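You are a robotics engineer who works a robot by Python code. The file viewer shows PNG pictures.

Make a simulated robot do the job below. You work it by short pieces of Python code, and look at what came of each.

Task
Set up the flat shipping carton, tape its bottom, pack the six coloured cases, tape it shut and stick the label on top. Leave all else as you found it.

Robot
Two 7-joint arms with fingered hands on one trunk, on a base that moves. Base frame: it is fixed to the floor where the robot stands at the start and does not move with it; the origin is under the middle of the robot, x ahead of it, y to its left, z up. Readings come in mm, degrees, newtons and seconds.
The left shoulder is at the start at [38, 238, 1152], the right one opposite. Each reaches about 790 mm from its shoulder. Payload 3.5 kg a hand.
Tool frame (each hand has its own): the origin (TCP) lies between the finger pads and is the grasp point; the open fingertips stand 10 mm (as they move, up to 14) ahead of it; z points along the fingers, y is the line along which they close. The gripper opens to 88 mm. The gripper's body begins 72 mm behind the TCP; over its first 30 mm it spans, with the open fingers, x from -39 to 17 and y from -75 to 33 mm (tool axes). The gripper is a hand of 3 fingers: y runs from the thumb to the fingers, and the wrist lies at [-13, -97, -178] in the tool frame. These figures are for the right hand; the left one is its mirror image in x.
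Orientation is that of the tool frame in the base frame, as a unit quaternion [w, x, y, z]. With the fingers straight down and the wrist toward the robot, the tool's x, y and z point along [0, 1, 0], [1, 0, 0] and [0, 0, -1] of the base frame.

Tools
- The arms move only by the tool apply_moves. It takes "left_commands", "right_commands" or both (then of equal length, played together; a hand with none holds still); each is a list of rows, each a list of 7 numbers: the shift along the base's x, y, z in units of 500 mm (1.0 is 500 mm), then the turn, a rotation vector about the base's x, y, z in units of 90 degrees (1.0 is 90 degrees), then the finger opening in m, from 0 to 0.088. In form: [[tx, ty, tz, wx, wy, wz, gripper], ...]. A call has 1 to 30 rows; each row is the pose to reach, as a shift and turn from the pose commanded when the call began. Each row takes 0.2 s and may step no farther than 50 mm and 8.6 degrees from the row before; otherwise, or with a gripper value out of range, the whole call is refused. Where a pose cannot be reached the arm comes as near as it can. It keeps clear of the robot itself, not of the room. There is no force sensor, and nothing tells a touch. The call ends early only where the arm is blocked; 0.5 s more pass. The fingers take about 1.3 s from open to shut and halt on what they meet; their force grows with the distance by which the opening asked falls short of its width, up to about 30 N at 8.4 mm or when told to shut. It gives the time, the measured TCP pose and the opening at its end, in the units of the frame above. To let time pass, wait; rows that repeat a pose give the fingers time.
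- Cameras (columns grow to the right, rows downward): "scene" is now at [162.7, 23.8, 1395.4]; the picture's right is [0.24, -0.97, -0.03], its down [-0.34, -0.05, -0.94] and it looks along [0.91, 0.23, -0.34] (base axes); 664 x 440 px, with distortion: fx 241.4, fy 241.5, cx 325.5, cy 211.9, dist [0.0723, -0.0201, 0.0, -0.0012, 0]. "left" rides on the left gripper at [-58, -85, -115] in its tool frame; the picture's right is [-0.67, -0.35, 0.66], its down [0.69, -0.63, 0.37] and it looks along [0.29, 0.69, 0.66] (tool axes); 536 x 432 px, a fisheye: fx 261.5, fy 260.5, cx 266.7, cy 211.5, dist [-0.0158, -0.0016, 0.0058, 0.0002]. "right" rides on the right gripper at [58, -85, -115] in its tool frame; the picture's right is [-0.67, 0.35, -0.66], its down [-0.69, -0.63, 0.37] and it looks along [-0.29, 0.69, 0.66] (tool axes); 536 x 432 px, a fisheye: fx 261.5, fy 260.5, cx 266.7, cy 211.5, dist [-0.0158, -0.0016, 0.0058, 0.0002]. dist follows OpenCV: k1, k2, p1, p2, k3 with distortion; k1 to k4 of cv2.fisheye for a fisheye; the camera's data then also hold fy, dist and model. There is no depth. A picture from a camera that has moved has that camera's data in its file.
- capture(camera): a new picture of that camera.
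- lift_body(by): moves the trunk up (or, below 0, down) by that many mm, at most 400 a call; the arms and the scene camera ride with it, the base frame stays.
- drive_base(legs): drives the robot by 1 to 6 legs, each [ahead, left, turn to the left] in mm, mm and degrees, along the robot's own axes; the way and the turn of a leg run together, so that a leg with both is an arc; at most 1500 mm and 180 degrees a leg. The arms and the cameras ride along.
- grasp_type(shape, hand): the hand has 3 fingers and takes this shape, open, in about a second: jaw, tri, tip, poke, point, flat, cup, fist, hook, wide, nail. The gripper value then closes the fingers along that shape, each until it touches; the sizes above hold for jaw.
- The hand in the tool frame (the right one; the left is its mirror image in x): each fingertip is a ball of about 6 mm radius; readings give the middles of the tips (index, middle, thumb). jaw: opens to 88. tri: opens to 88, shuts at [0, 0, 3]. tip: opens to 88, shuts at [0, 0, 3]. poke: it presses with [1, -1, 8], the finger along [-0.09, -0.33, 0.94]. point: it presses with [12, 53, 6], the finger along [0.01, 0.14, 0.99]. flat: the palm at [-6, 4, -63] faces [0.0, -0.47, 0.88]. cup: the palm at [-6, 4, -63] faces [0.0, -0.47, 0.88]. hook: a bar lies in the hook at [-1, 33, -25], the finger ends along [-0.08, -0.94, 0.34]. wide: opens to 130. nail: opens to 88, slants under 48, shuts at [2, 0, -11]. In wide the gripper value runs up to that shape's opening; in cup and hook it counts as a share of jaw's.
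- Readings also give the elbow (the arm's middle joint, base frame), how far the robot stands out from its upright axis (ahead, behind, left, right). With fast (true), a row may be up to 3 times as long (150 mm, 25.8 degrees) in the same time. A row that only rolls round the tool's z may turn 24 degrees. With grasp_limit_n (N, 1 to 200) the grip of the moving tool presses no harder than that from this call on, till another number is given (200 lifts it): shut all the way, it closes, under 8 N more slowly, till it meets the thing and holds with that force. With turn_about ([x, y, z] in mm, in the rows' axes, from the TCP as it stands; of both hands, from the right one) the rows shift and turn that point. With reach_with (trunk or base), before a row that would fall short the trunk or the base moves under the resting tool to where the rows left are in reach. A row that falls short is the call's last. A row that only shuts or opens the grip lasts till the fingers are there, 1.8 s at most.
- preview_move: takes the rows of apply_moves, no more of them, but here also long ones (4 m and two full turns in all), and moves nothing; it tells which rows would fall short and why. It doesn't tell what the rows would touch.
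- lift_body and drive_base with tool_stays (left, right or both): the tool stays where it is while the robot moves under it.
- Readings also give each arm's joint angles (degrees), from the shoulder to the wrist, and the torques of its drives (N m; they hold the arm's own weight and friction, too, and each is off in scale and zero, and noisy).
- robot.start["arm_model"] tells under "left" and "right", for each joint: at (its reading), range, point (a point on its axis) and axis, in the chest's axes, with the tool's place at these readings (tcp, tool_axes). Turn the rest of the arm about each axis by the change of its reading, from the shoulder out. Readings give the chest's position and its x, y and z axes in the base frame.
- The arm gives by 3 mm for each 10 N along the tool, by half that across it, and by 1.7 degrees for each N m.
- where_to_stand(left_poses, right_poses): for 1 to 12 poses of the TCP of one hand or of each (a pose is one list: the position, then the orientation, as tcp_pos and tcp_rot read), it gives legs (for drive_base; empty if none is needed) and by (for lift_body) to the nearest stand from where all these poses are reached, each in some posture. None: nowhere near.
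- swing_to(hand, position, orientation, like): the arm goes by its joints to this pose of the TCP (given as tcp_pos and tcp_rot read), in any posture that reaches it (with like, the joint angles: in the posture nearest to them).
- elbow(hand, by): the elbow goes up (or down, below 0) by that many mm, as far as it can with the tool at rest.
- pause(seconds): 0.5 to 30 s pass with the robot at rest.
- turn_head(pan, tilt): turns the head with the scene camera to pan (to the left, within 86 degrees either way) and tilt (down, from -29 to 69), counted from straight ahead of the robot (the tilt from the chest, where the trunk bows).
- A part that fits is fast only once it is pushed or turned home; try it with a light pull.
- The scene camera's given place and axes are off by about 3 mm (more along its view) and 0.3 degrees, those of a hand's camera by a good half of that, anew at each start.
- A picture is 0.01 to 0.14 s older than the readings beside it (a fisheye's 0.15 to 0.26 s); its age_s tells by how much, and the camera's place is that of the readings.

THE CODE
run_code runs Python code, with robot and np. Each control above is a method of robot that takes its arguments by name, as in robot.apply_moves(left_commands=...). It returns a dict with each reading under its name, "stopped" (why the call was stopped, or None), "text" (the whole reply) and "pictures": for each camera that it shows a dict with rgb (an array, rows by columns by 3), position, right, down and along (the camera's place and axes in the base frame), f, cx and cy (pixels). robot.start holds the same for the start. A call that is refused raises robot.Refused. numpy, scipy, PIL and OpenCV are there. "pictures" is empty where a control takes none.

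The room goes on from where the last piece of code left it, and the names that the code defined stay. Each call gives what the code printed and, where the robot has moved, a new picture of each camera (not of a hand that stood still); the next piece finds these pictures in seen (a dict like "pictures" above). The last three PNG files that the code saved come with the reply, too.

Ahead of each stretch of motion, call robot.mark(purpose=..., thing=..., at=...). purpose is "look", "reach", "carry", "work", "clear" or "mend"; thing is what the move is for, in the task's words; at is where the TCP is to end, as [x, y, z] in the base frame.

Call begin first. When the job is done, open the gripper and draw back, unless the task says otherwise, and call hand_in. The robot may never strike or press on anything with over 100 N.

Request:
begin()

```text
The code runs in /workdir/runs/start0.
clock: 0.0
left_tcp_pos: [423.8, 333.3, 892.4]
left_tcp_rot: [0.0, 0.707, 0.707, -0.001]
left_width: 88.2
left_shape: jaw
left_fingertips: [[-5.4, 48.7, 2.1], [9.4, 51.2, 3.0], [-1.1, -50.5, 1.2]]
left_joint angles: [-47.7, 131.8, 25.8, 126.6, 43.0, -36.4, 109.8]
left_joint torques: [6.75, 2.27, 3.53, -1.12, -0.2, -0.09, 0.05]
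left_elbow: [177.3, 475.3, 1283.3]
right_tcp_pos: [404.3, -13.7, 985.5]
right_tcp_rot: [0.0, 0.706, 0.708, 0.0]
right_width: 87.5
right_shape: jaw
right_fingertips: [[5.3, 49.3, 1.9], [-8.6, 50.6, 3.0], [-0.2, -49.2, 0.7]]
right_joint angles: [118.9, 41.1, -97.6, 128.3, -142.3, 92.0, -89.0]
right_joint torques: [13.58, 2.85, 4.78, -0.75, -0.19, -0.01, 0.05]
right_elbow: [342.5, -283.9, 1292.9]
trunk travel left (down, up): [-225.0, 230.0]
robot x, y, heading: [0.1, -3.0, -0.0]
stands out: [489.0, 252.0, 553.0, 354.0]
chest position: [14.9, 1.7, 1147.5]
chest axes: [[0.9898, -0.0002, -0.1425], [0.0, 1.0, -0.0012], [0.1425, 0.0011, 0.9898]]
head pan, tilt: [13.8, 12.0]
at 0 s; pictures: scene, right, left
```

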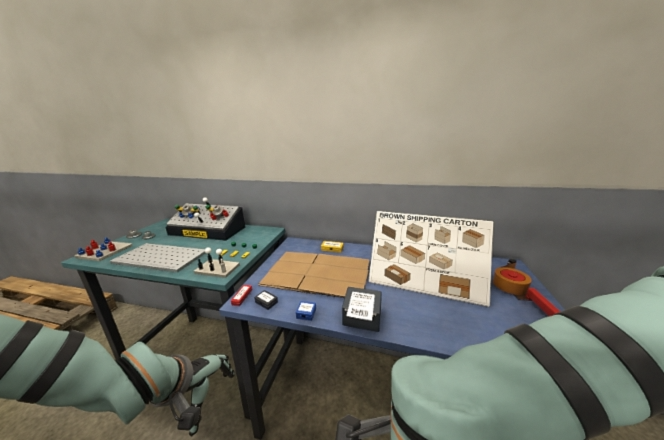

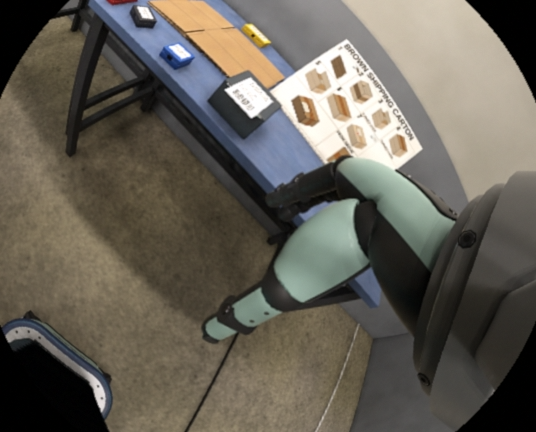

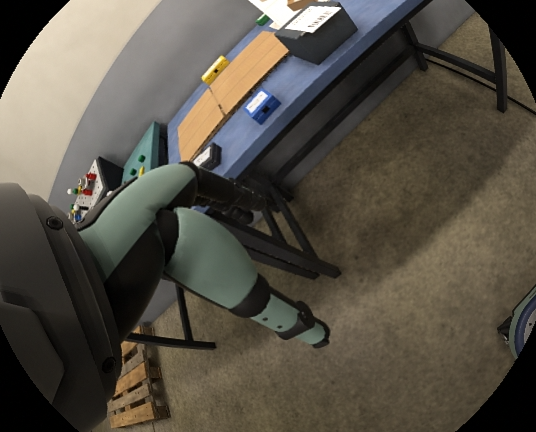

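```python
import numpy as np, cv2
from PIL import Image
print(robot.start.keys())
for k,v in robot.start['pictures'].items():
    print(k,{a:(b if a!='rgb' else b.shape) for a,b in v.items()})
print(robot.start['arm_model'])
def crop(p,x0,y0,x1,y1,s,name):
    im=Image.fromarray(p['rgb'][y0:y1,x0:x1]).resize(((x1-x0)*s,(y1-y0)*s),Image.LANCZOS); im.save(name)
p=robot.start['pictures']['scene']
crop(p,200,190,600,350,4,'a.png')
crop(p,360,200,500,310,9,'b.png')
crop(robot.start['pictures']['right'],250,30,440,180,7,'c.png')
```

```text
dict_keys(['stopped', 'text', 'clock', 'left_tcp_pos', 'left_tcp_rot', 'left_width', 'left_shape', 'left_fingertips', 'left_joint angles', 'left_joint torques', 'left_elbow', 'right_tcp_pos', 'right_tcp_rot', 'right_width', 'right_shape', 'right_fingertips', 'right_joint angles', 'right_joint torques', 'right_elbow', 'trunk travel left (down, up)', 'robot x, y, heading', 'stands out', 'chest position', 'chest axes', 'head pan, tilt', 'pictures', 'arm_model'])
scene {'position': array([ 162.7,   23.8, 1395.4]), 'right': array([ 0.2365, -0.9711, -0.0329]), 'down': array([-0.3398, -0.0509, -0.9391]), 'along': array([ 0.9103,  0.2333, -0.342 ]), 'f': 241.4, 'cx': 325.5, 'cy': 211.9, 'fy': 241.5, 'dist': array([ 0.0723, -0.0201,  0.    , -0.0012,  0.    ]), 'model': 'radial', 'age_s': 0.035, 'rgb': (440, 664, 3)}
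right {'position': array([ 319.8,   43.5, 1099.3]), 'right': array([ 0.349 , -0.6687,  0.6565]), 'down': array([-0.6308, -0.6858, -0.3632]), 'along': array([ 0.6931, -0.2874, -0.6611]), 'f': 261.5, 'cx': 266.7, 'cy': 211.5, 'fy': 260.5, 'dist': array([-0.0158, -0.0016,  0.0058,  0.0002]), 'model': 'fisheye', 'age_s': 0.24, 'rgb': (432, 536, 3)}
left {'position': array([ 340.9,  274.5, 1007. ]), 'right': array([-0.3493, -0.6706, -0.6544]), 'down': array([-0.6295,  0.6852, -0.3662]), 'along': array([ 0.694 ,  0.2841, -0.6615]), 'f': 261.5, 'cx': 266.7, 'cy': 211.5, 'fy': 260.5, 'dist': array([-0.0158, -0.0016,  0.0058,  0.0002]), 'model': 'fisheye', 'age_s': 0.23, 'rgb': (432, 536, 3)}
{'left': {'at': [-47.74, 131.79, 25.85, 126.56, 42.99, -36.44, 109.78], 'range': [[-66.0, 170.0], [-23.0, 147.0], [-147.0, 147.0], [2.0, 144.0], [-164.0, 164.0], [-164.0, 164.0], [-172.0, 172.0]], 'point': [[36.6, 171.7, 1.1], [21.9, 237.1, 7.3], [49.6, 308.1, 55.9], [140.2, 472.0, 156.8], [212.2, 442.5, 100.7], [317.2, 343.0, -29.1], [356.2, 343.1, -67.8]], 'axis': [[0.001, -0.955, -0.2966], [0.6744, 0.2196, -0.7049], [-0.3065, -0.7853, -0.5379], [-0.3105, 0.6167, -0.7234], [-0.5402, 0.5118, 0.6681], [-0.9287, 0.2933, -0.2269], [-0.7107, -0.0009, 0.7035]], 'slides': [False, False, False, False, False, False, False], 'tcp': [438.7, 330.5, -191.1], 'tool_axes': [[0.0, 1.0, 0.0013], [0.9895, -0.0002, 0.1443], [0.1443, 0.0013, -0.9895]]}, 'right': {'at': [118.92, 41.15, -97.56, 128.26, -142.28, 91.97, -88.97], 'range': [[-66.0, 170.0], [-23.0, 147.0], [-147.0, 147.0], [2.0, 144.0], [-164.0, 164.0], [-164.0, 164.0], [-172.0, 172.0]], 'point': [[36.7, -174.3, 0.7], [54.1, -233.0, 28.9], [126.2, -256.3, 78.0], [306.5, -285.0, 187.2], [316.8, -196.4, 151.7], [284.2, -29.7, 57.3], [323.3, -29.6, 18.6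]], 'axis': [[-0.0007, -0.9557, 0.2944], [0.4859, -0.2576, -0.8352], [0.7984, -0.2578, 0.5441], [-0.4349, 0.3779, 0.8173], [-0.1675, 0.8579, -0.4858], [-0.2545, -0.0142, -0.967], [0.71, 0.0015, -0.7042]], 'slides': [False, False, False, False, False, False, False], 'tcp': [405.5, -16.7, -104.8], 'tool_axes': [[-0.0005, 1.0, 0.0015], [0.9897, 0.0003, 0.1433], [0.1433, 0.0016, -0.9897]]}}
at 0 s; pictures: a.png, b.png, c.png
```

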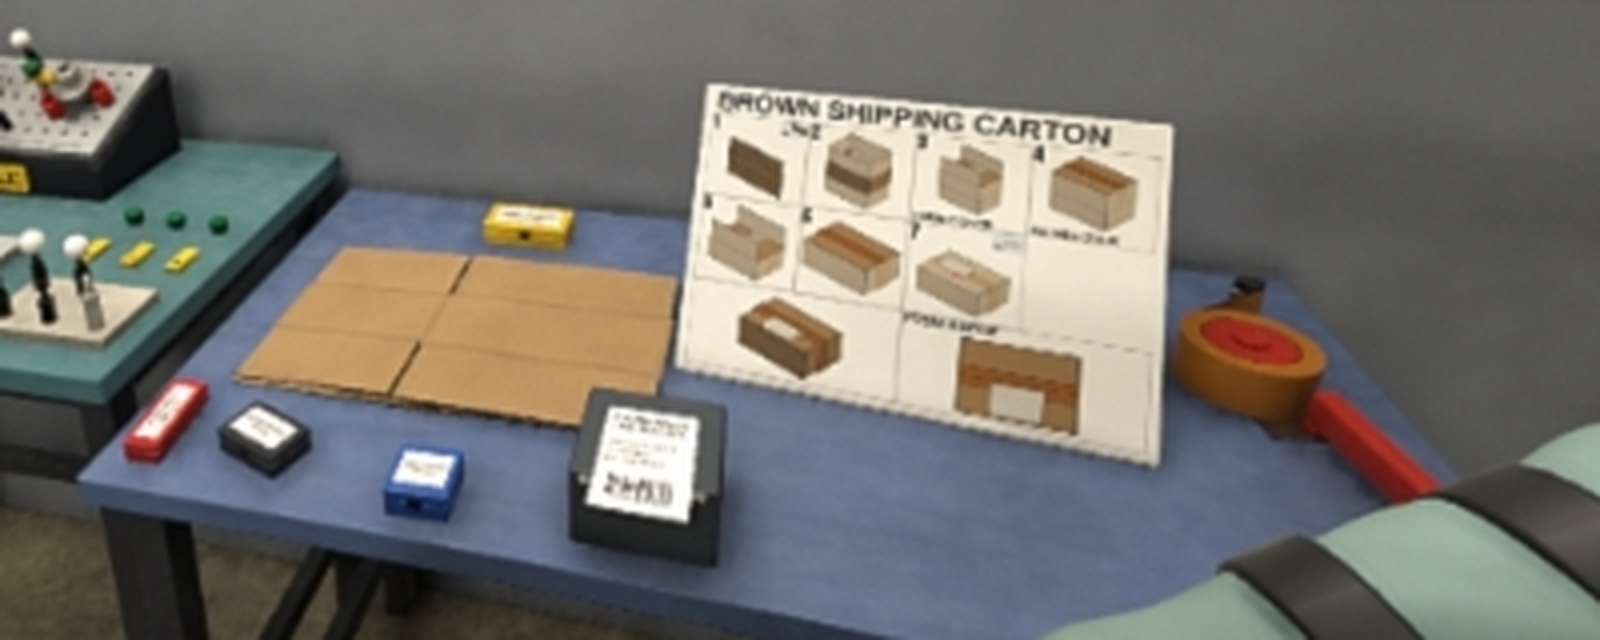

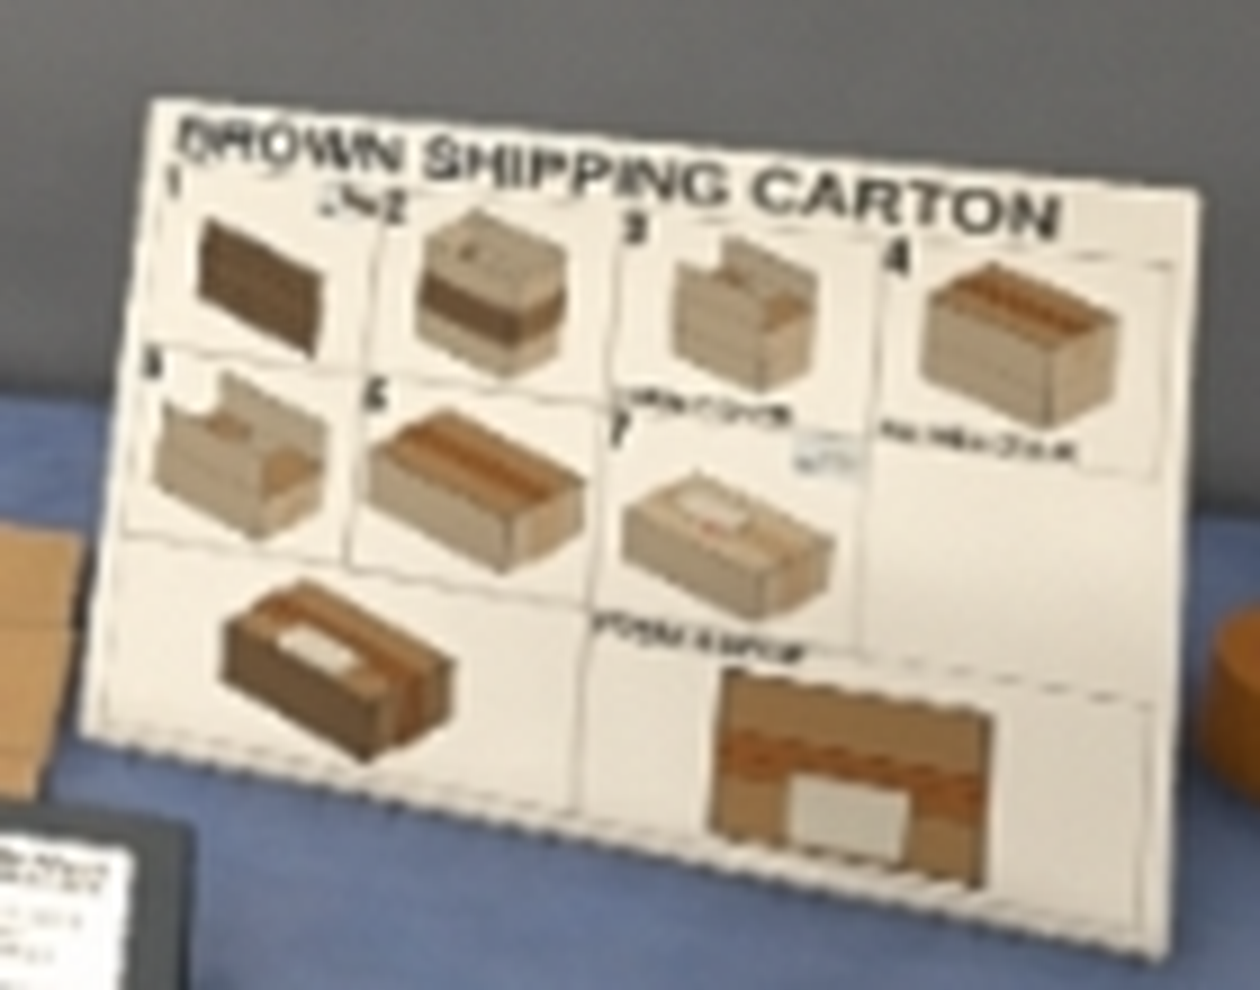

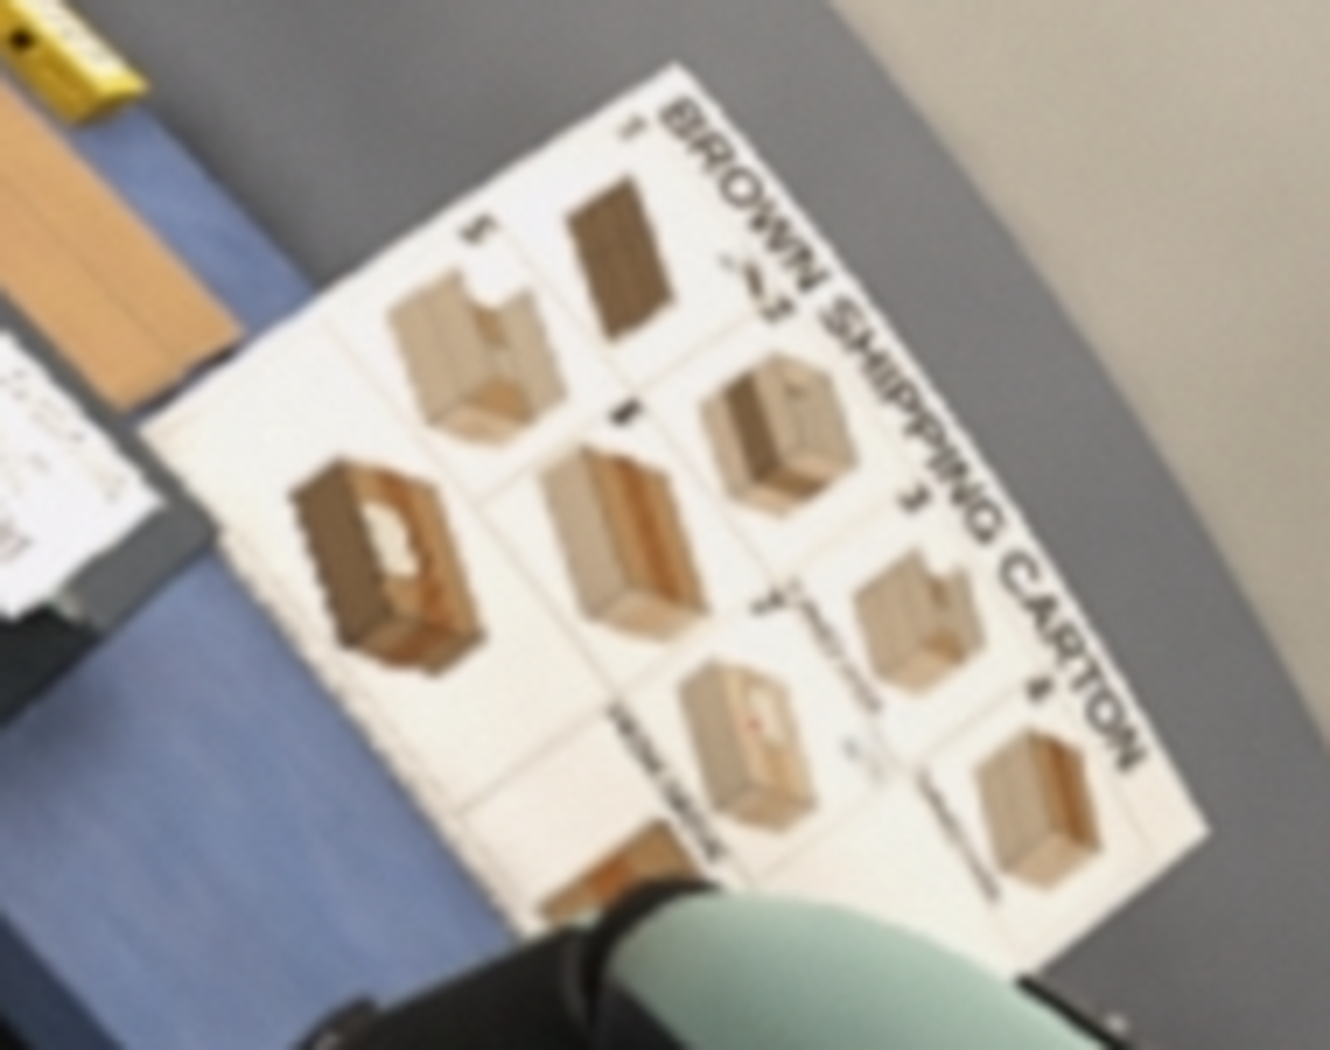

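```python
from scipy.spatial.transform import Rotation as Rot
np.set_printoptions(precision=1,suppress=True,linewidth=160)
def ray(p,u,v):
    K=np.array([[p['f'],0,p['cx']],[0,p.get('fy',p['f']),p['cy']],[0,0,1.]])
    pt=np.array([[[u,v]]],float)
    if p['model']=='fisheye':
        xd=(u-p['cx'])/p['f']; yd=(v-p['cy'])/p['fy']; td=np.hypot(xd,yd); k=p['dist']; t=td
        for _ in range(20):
            t=td/(1+k[0]*t**2+k[1]*t**4+k[2]*t**6+k[3]*t**8)
        s=np.sin(t)/max(td,1e-9); c=np.array([xd*s,yd*s,np.cos(t)])
    else:
        n=cv2.undistortPointsIter(pt,K,np.array(p['dist']),None,None,(3,100,1e-9))[0,0]; c=np.array([n[0],n[1],1.])
    d=c[0]*p['right']+c[1]*p['down']+c[2]*p['along']
    return np.array(p['position']),d/np.linalg.norm(d)
def proj(p,X):
    X=np.atleast_2d(np.array(X,float))-p['position']
    c=np.stack([X@p['right'],X@p['down'],X@p['along']],1)
    k=p['dist']
    if p['model']=='fisheye':
        r=np.hypot(c[:,0],c[:,1]); t=np.arctan2(r,c[:,2]); td=t*(1+k[0]*t**2+k[1]*t**4+k[2]*t**6+k[3]*t**8)
        x=c[:,0]/np.maximum(r,1e-9)*td; y=c[:,1]/np.maximum(r,1e-9)*td
    else:
        a=c[:,0]/c[:,2]; b=c[:,1]/c[:,2]; r2=np.minimum(a*a+b*b,4.); g=1+k[0]*r2+k[1]*r2**2+k[4]*r2**3
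        x=a*g+2*k[2]*a*b+k[3]*(r2+2*a*a); y=b*g+k[2]*(r2+2*b*b)+2*k[3]*a*b
        x=np.where(c[:,2]>0,x,-99); y=np.where(c[:,2]>0,y,-99)
    return np.stack([p['cx']+p['f']*x,p['cy']+p['fy']*y],1)
def onz(p,u,v,z):
    o,d=ray(p,u,v); return o+d*(z-o[2])/d[2]
def onplane(p,u,v,P,n):
    o,d=ray(p,u,v); return o+d*((np.array(P)-o)@n)/(d@np.array(n))
def tri(*obs):
    A=np.zeros((3,3));b=np.zeros(3)
    for p,u,v in obs:
        o,d=ray(p,u,v); M=np.eye(3)-np.outer(d,d); A+=M;b+=M@o
    X=np.linalg.solve(A,b)
    return X,[float(np.round(np.linalg.norm(proj(p,X)[0]-[u,v]),1)) for p,u,v in obs]
from PIL import ImageDraw
def crop(p,x0,y0,x1,y1,s,name,pts=None,lines=None,grid=True,gamma=1):
    a=p['rgb'][y0:y1,x0:x1]
    if gamma!=1: a=(255*(a/255.)**gamma).astype(np.uint8)
    im=Image.fromarray(a).resize((a.shape[1]*s,a.shape[0]*s),Image.BICUBIC)
    d=ImageDraw.Draw(im)
    f=lambda q:((q[0]-x0+.5)*s,(q[1]-y0+.5)*s)
    if grid:
        st=10 if s>=5 else 20
        for x in range((x0//st+1)*st,x1,st):
            X=f((x,0))[0]; d.line([X,0,X,8],fill=(255,255,0)); d.text((X-8,9),str(x),fill=(255,255,0))
        for y in range((y0//st+1)*st,y1,st):
            Y=f((0,y))[1]; d.line([0,Y,8,Y],fill=(255,255,0)); d.text((10,Y-5),str(y),fill=(255,255,0))
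    if pts is not None:
        for q in proj(p,pts):
            X,Y=f(q); d.ellipse([X-3,Y-3,X+3,Y+3],outline=(0,255,0))
    if lines is not None:
        for L in lines:
            L=np.array(L,float); 
            for a_,b_ in zip(L[:-1],L[1:]):
                q=proj(p,np.linspace(a_,b_,12)); d.line([f(k) for k in q],fill=(0,255,255))
    im.save(name)
S0=robot.start['pictures']
crop(S0['scene'],210,225,400,340,7,'a.png')
crop(S0['right'],80,0,320,150,6,'b.png')
crop(S0['left'],160,0,380,180,6,'c.png')
```

```text
at 0 s; pictures: a.png, b.png, c.png
```

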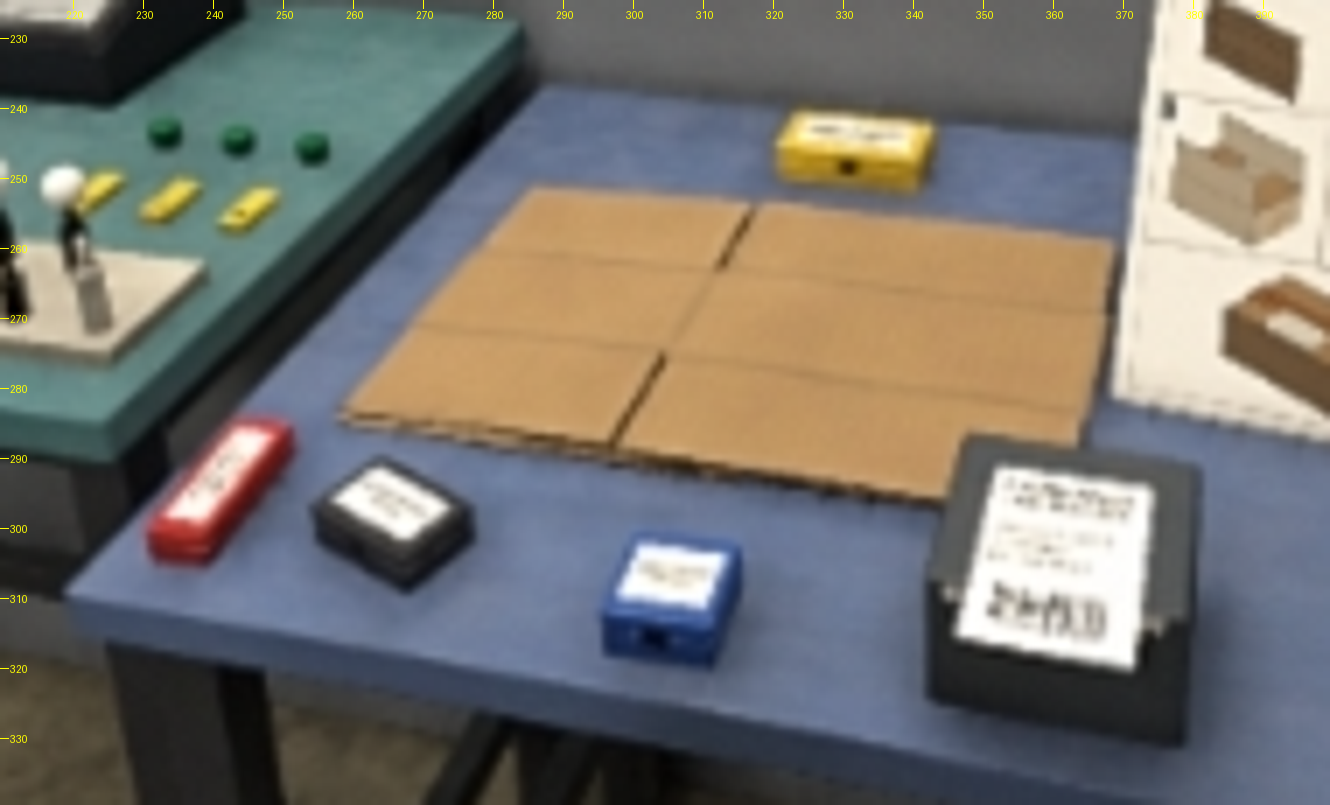

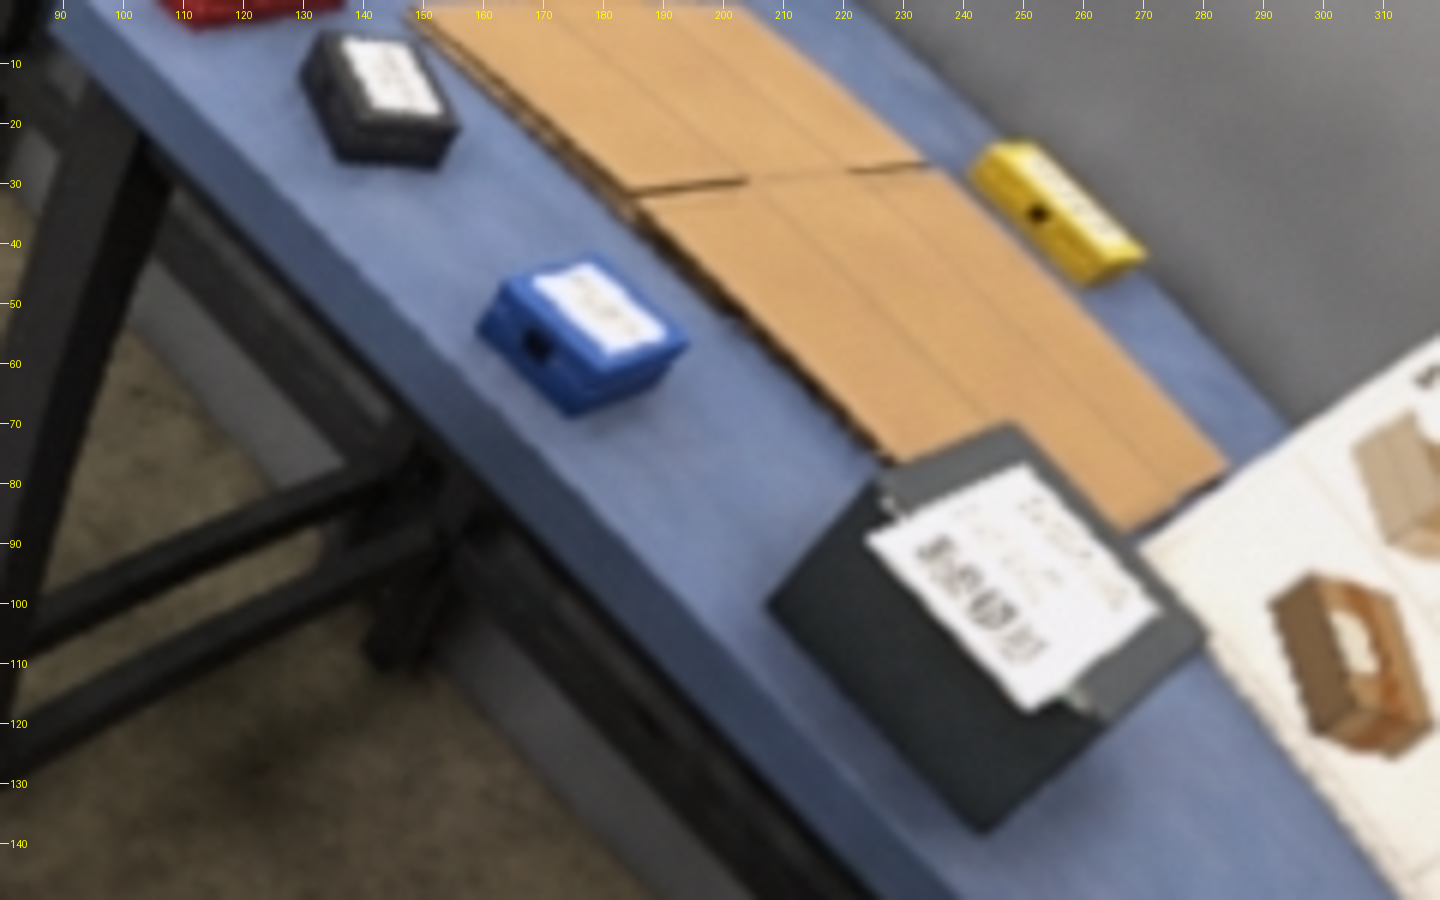

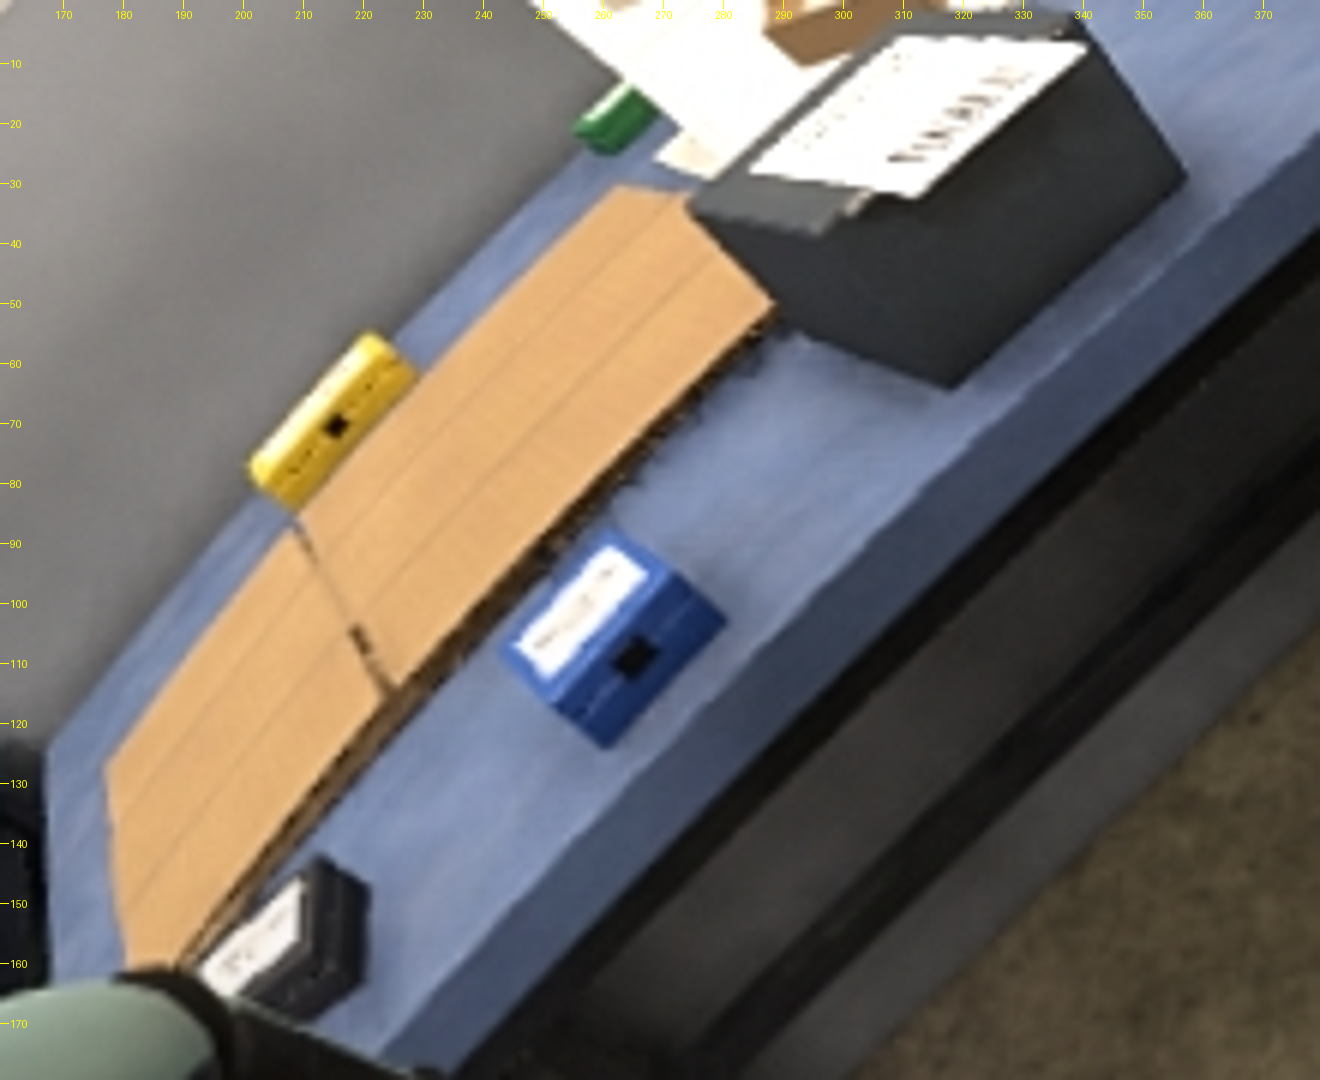

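```python
sc,R_,L_=S0['scene'],S0['right'],S0['left']
def pc(x,y,x0,y0,s): return (x/s+x0-.5,y/s+y0-.5)
A=lambda x,y:(sc,*pc(x,y,210,225,7))
B=lambda x,y:(R_,*pc(x,y,80,0,6))
C=lambda x,y:(L_,*pc(x,y,160,0,6))
print('blue latch',tri(A(655,637),B(537,346),C(634,658)))
print('yellow latch',tri(A(848,166),B(1038,213),C(336,426)))
print('disp base FR',tri(A(1185,745),B(983,836),C(1188,176)))
print('disp base FL',tri(A(926,699),B(764,604),C(950,391)))
print('label FL',tri(A(955,637),B(865,538),C(916,197)))
print('label FR',tri(A(1135,670),B(1030,712),C(1090,45)))
print('label BL',tri(A(996,466),B(1027,465),C(748,172)))
print('label BR',tri(A(1153,486),B(1163,608),C(900,36)))
print('carton BR',tri(A(1114,241),B(1229,465),C(617,184)))
print('carton slot far',tri(A(753,205),B(930,163),C(295,522)))
print('carton slot near',tri(A(614,444),B(632,195),C(392,692)))
print('carton BL',tri(A(531,187),C(105,768)))
print('table BL',tri(A(540,86),C(46,750)))
print('blue bottom',tri(A(714,669),B(573,418),C(727,620)))
print('blue bottom',tri(A(603,657),B(476,326),C(606,750)))
```

```text
blue latch (array([783. , 277.7, 775.7]), [1.6, 2.1, 1.2])
yellow latch (array([1258.8,  286.9,  777.7]), [0.9, 1.6, 0.9])
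disp base FR (array([785.3,  23.6, 760.4]), [1.8, 2.1, 2.2])
disp base FL (array([785.6, 143. , 761.8]), [1.6, 1.7, 2.0])
label FL (array([749.2, 123.1, 835. ]), [1.7, 2.3, 2.3])
label FR (array([749. ,  45.6, 834.1]), [1.5, 2.1, 1.8])
label BL (array([868.2, 120.2, 834.8]), [1.0, 1.4, 1.7])
label BR (array([865.1,  42.9, 836.6]), [1.3, 1.7, 2.2])
carton BR (array([1193.9,   83.6,  774.2]), [0.9, 1.4, 1.2])
carton slot far (array([1193.1,  341.6,  776.1]), [0.8, 1.4, 1.1])
carton slot near (array([921.3, 350.5, 773.1]), [1.4, 2.1, 1.0])
carton BL (array([1215.3,  521. ,  764.7]), [0.1, 0.1])
table BL (array([1385.2,  581.9,  761.9]), [0.4, 0.6])
blue bottom (array([784.7, 248.8, 760.8]), [1.4, 1.8, 1.6])
blue bottom (array([780.6, 305.1, 762.5]), [1.3, 1.7, 1.3])
at 0 s; pictures: none, as the robot has not moved
```

```python
def ortho(p,x0,x1,y0,y1,z,s,name,step=50,lines=None):
    # image up = +x, left = +y ; s px per mm
    xs=np.arange(x1,x0,-1/s); ys=np.arange(y1,y0,-1/s)
    X,Y=np.meshgrid(xs,ys,indexing='ij')
    q=proj(p,np.stack([X.ravel(),Y.ravel(),np.full(X.size,z)],1)).reshape(X.shape+(2,)).astype(np.float32)
    im=Image.fromarray(cv2.remap(p['rgb'],q[...,0],q[...,1],cv2.INTER_CUBIC)); d=ImageDraw.Draw(im)
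    for x in np.arange(np.ceil(x0/step)*step,x1,step):
        d.text((2,(x1-x)*s-5),str(int(x)),fill=(255,255,0))
        for y in np.arange(np.ceil(y0/step)*step,y1,step):
            a,b=(y1-y)*s,(x1-x)*s; d.line([a-2,b,a+2,b],fill=(255,255,0)); d.line([a,b-2,a,b+2],fill=(255,255,0))
    for y in np.arange(np.ceil(y0/step)*step,y1,step): d.text(((y1-y)*s-8,2),str(int(y)),fill=(255,255,0))
    if lines is not None:
        for L in lines: d.line([((y1-q[1])*s,(x1-q[0])*s) for q in L],fill=(0,255,255))
    im.save(name); return im
ortho(sc,650,1500,-900,700,760,0.9,'a.png')
crop(sc,470,235,600,345,9,'b.png')
crop(R_,250,150,420,330,6,'c.png')
```

```text
at 0 s; pictures: a.png, b.png, c.png
```

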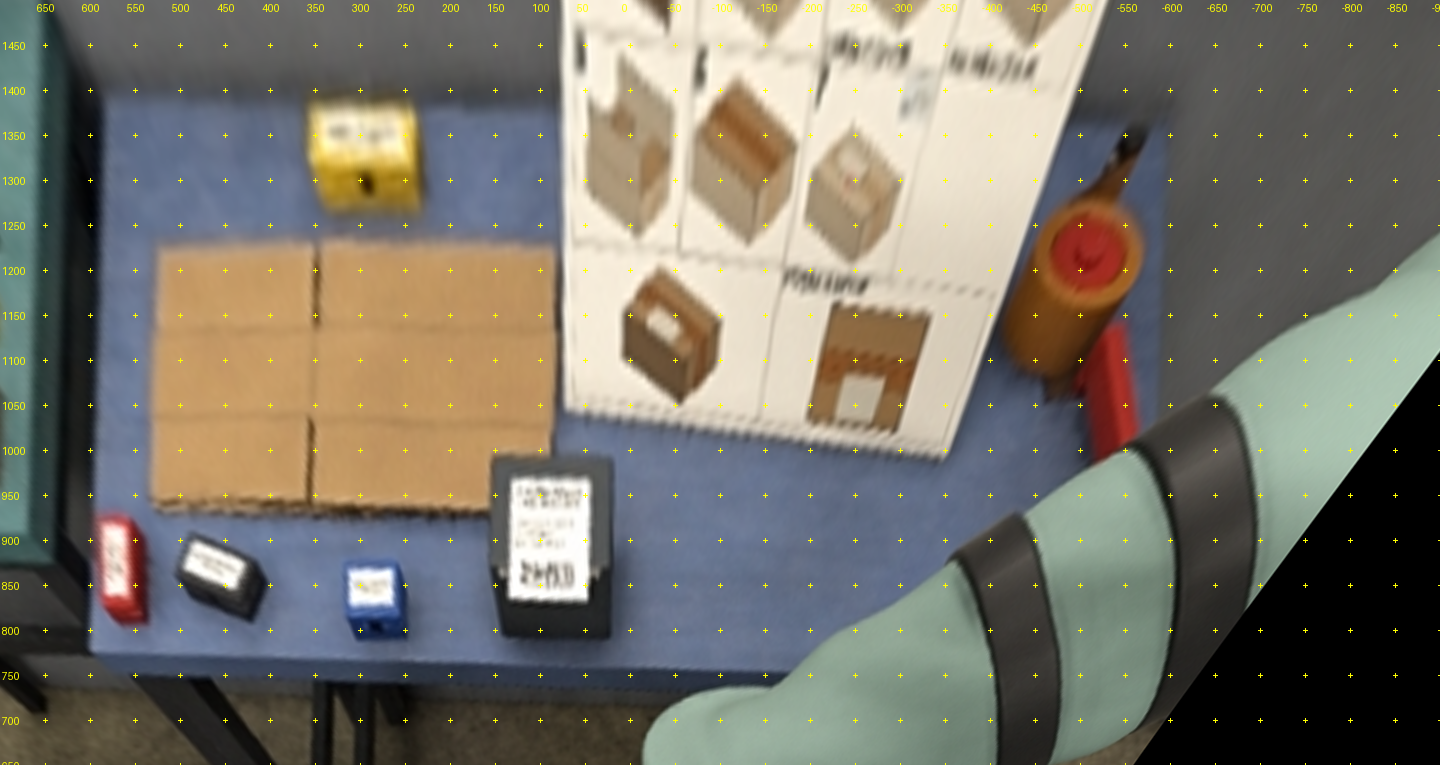

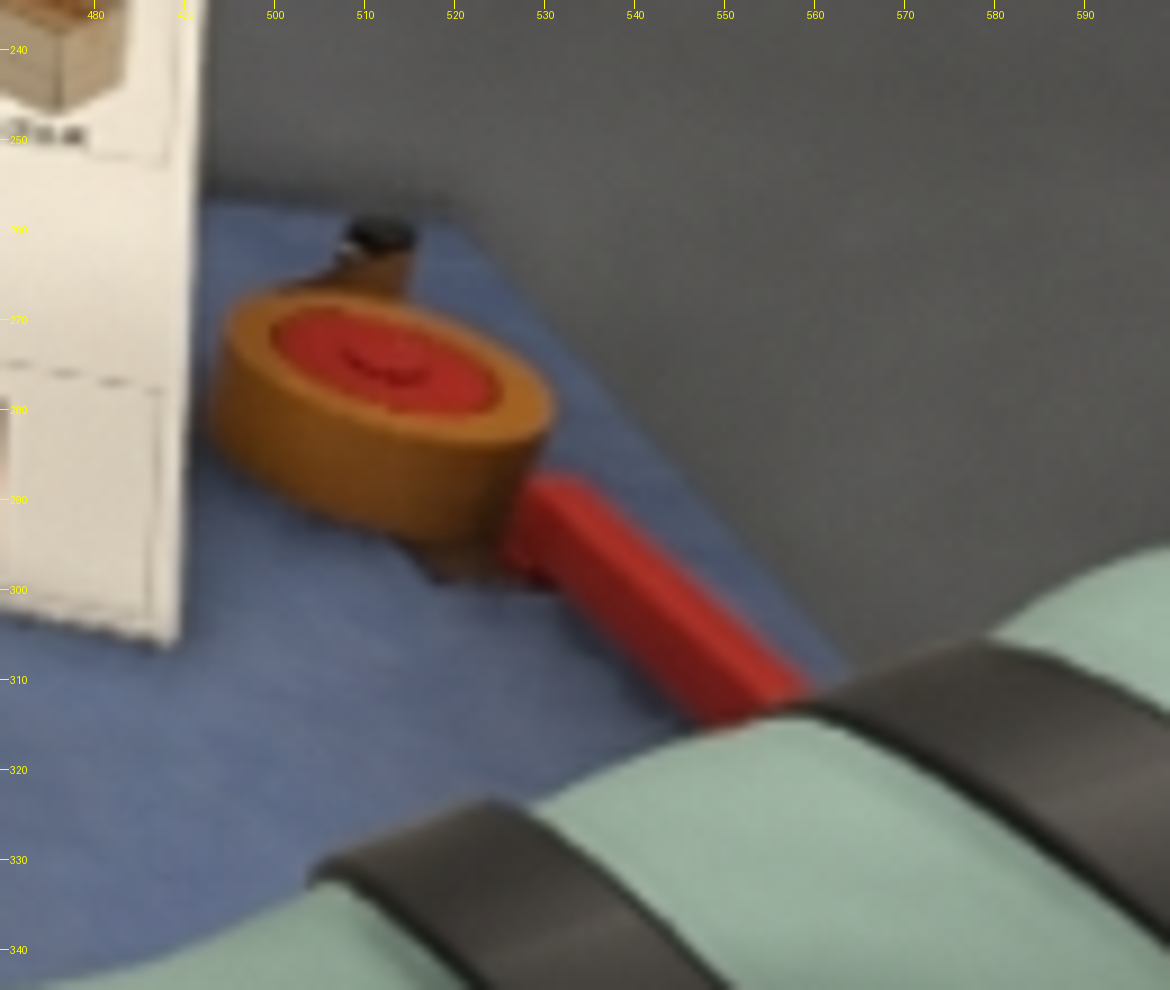

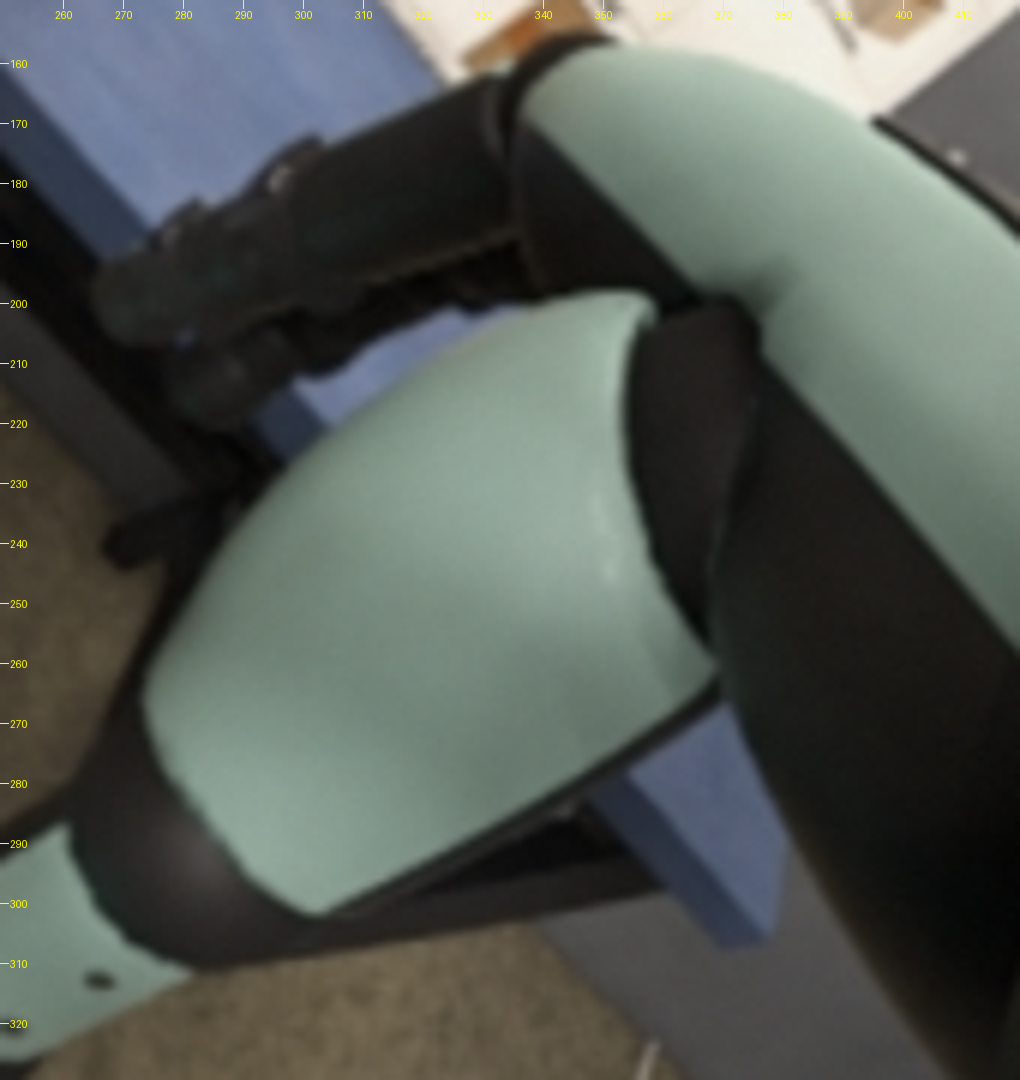

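```python
for z in (0,100,200,300):
    print(z,[onz(R_,u,v,z) for u,v in [(30,318),(70,345),(108,378),(110,410)]],onz(L_,500,335,z),onz(L_,530,290,z))
crop(R_,0,280,160,432,5,'a.png',gamma=.6)
crop(sc,200,290,420,440,5,'b.png',gamma=.6)
def q2R(q): return Rot.from_quat([q[1],q[2],q[3],q[0]])
def R2q(R): 
    q=R.as_quat(); return [q[3],q[0],q[1],q[2]]
dq=[0,.7071,.7071,0]
for P in ([1290,290,790],[1100,300,790],[850,300,790],[1300,-50,790],[1000,-520,790]):
    r=robot.where_to_stand(left_poses=[P+dq]) if P[1]>-100 else robot.where_to_stand(right_poses=[P+dq])
    print(P,r)
```

```text
0 [array([190.6, 179.5,   0. ]), array([217.8,  -2.4,   0. ]), array([ 199.1, -193.3,    0. ]), array([  80.2, -265. ,    0. ])] [184.3 189.9   0. ] [222.9  11.    0. ]
100 [array([202.4, 167.1, 100. ]), array([227. ,   1.7, 100. ]), array([ 210.1, -171.8,  100. ]), array([ 102. , -236.9,  100. ])] [199.9 198.3 100. ] [234.7  37.2 100. ]
200 [array([214.1, 154.7, 200. ]), array([236.3,   5.9, 200. ]), array([ 221.1, -150.2,  200. ]), array([ 123.8, -208.8,  200. ])] [215.4 206.7 200. ] [246.4  63.3 200. ]
300 [array([225.9, 142.4, 300. ]), array([245.6,  10.1, 300. ]), array([ 232. , -128.7,  300. ]), array([ 145.6, -180.8,  300. ])] [231.  215.1 300. ] [258.1  89.5 300. ]
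[1290, 290, 790] {'stopped': None, 'text': 'legs: [[600.0, 0.0, 0.0], [0.0, 0.0, -15.0]]\nby: -100.0', 'legs': [[600.0, 0.0, 0.0], [0.0, 0.0, -15.0]], 'by': -100.0, 'pictures': {}}
[1100, 300, 790] {'stopped': None, 'text': 'legs: [[450.0, 0.0, 0.0]]\nby: -200.0', 'legs': [[450.0, 0.0, 0.0]], 'by': -200.0, 'pictures': {}}
[850, 300, 790] {'stopped': None, 'text': 'legs: [[150.0, 75.0, 0.0]]\nby: -200.0', 'legs': [[150.0, 75.0, 0.0]], 'by': -200.0, 'pictures': {}}
[1300, -50, 790] {'stopped': None, 'text': 'legs: [[525.0, -75.0, 0.0], [0.0, 0.0, -30.0]]\nby: -200.0', 'legs': [[525.0, -75.0, 0.0], [0.0, 0.0, -30.0]], 'by': -200.0, 'pictures': {}}
[1000, -520, 790] {'stopped': None, 'text': 'legs: [[300.0, -150.0, 0.0]]\nby: -200.0', 'legs': [[300.0, -150.0, 0.0]], 'by': -200.0, 'pictures': {}}
at 0 s; pictures: scene, a.png, b.png
```

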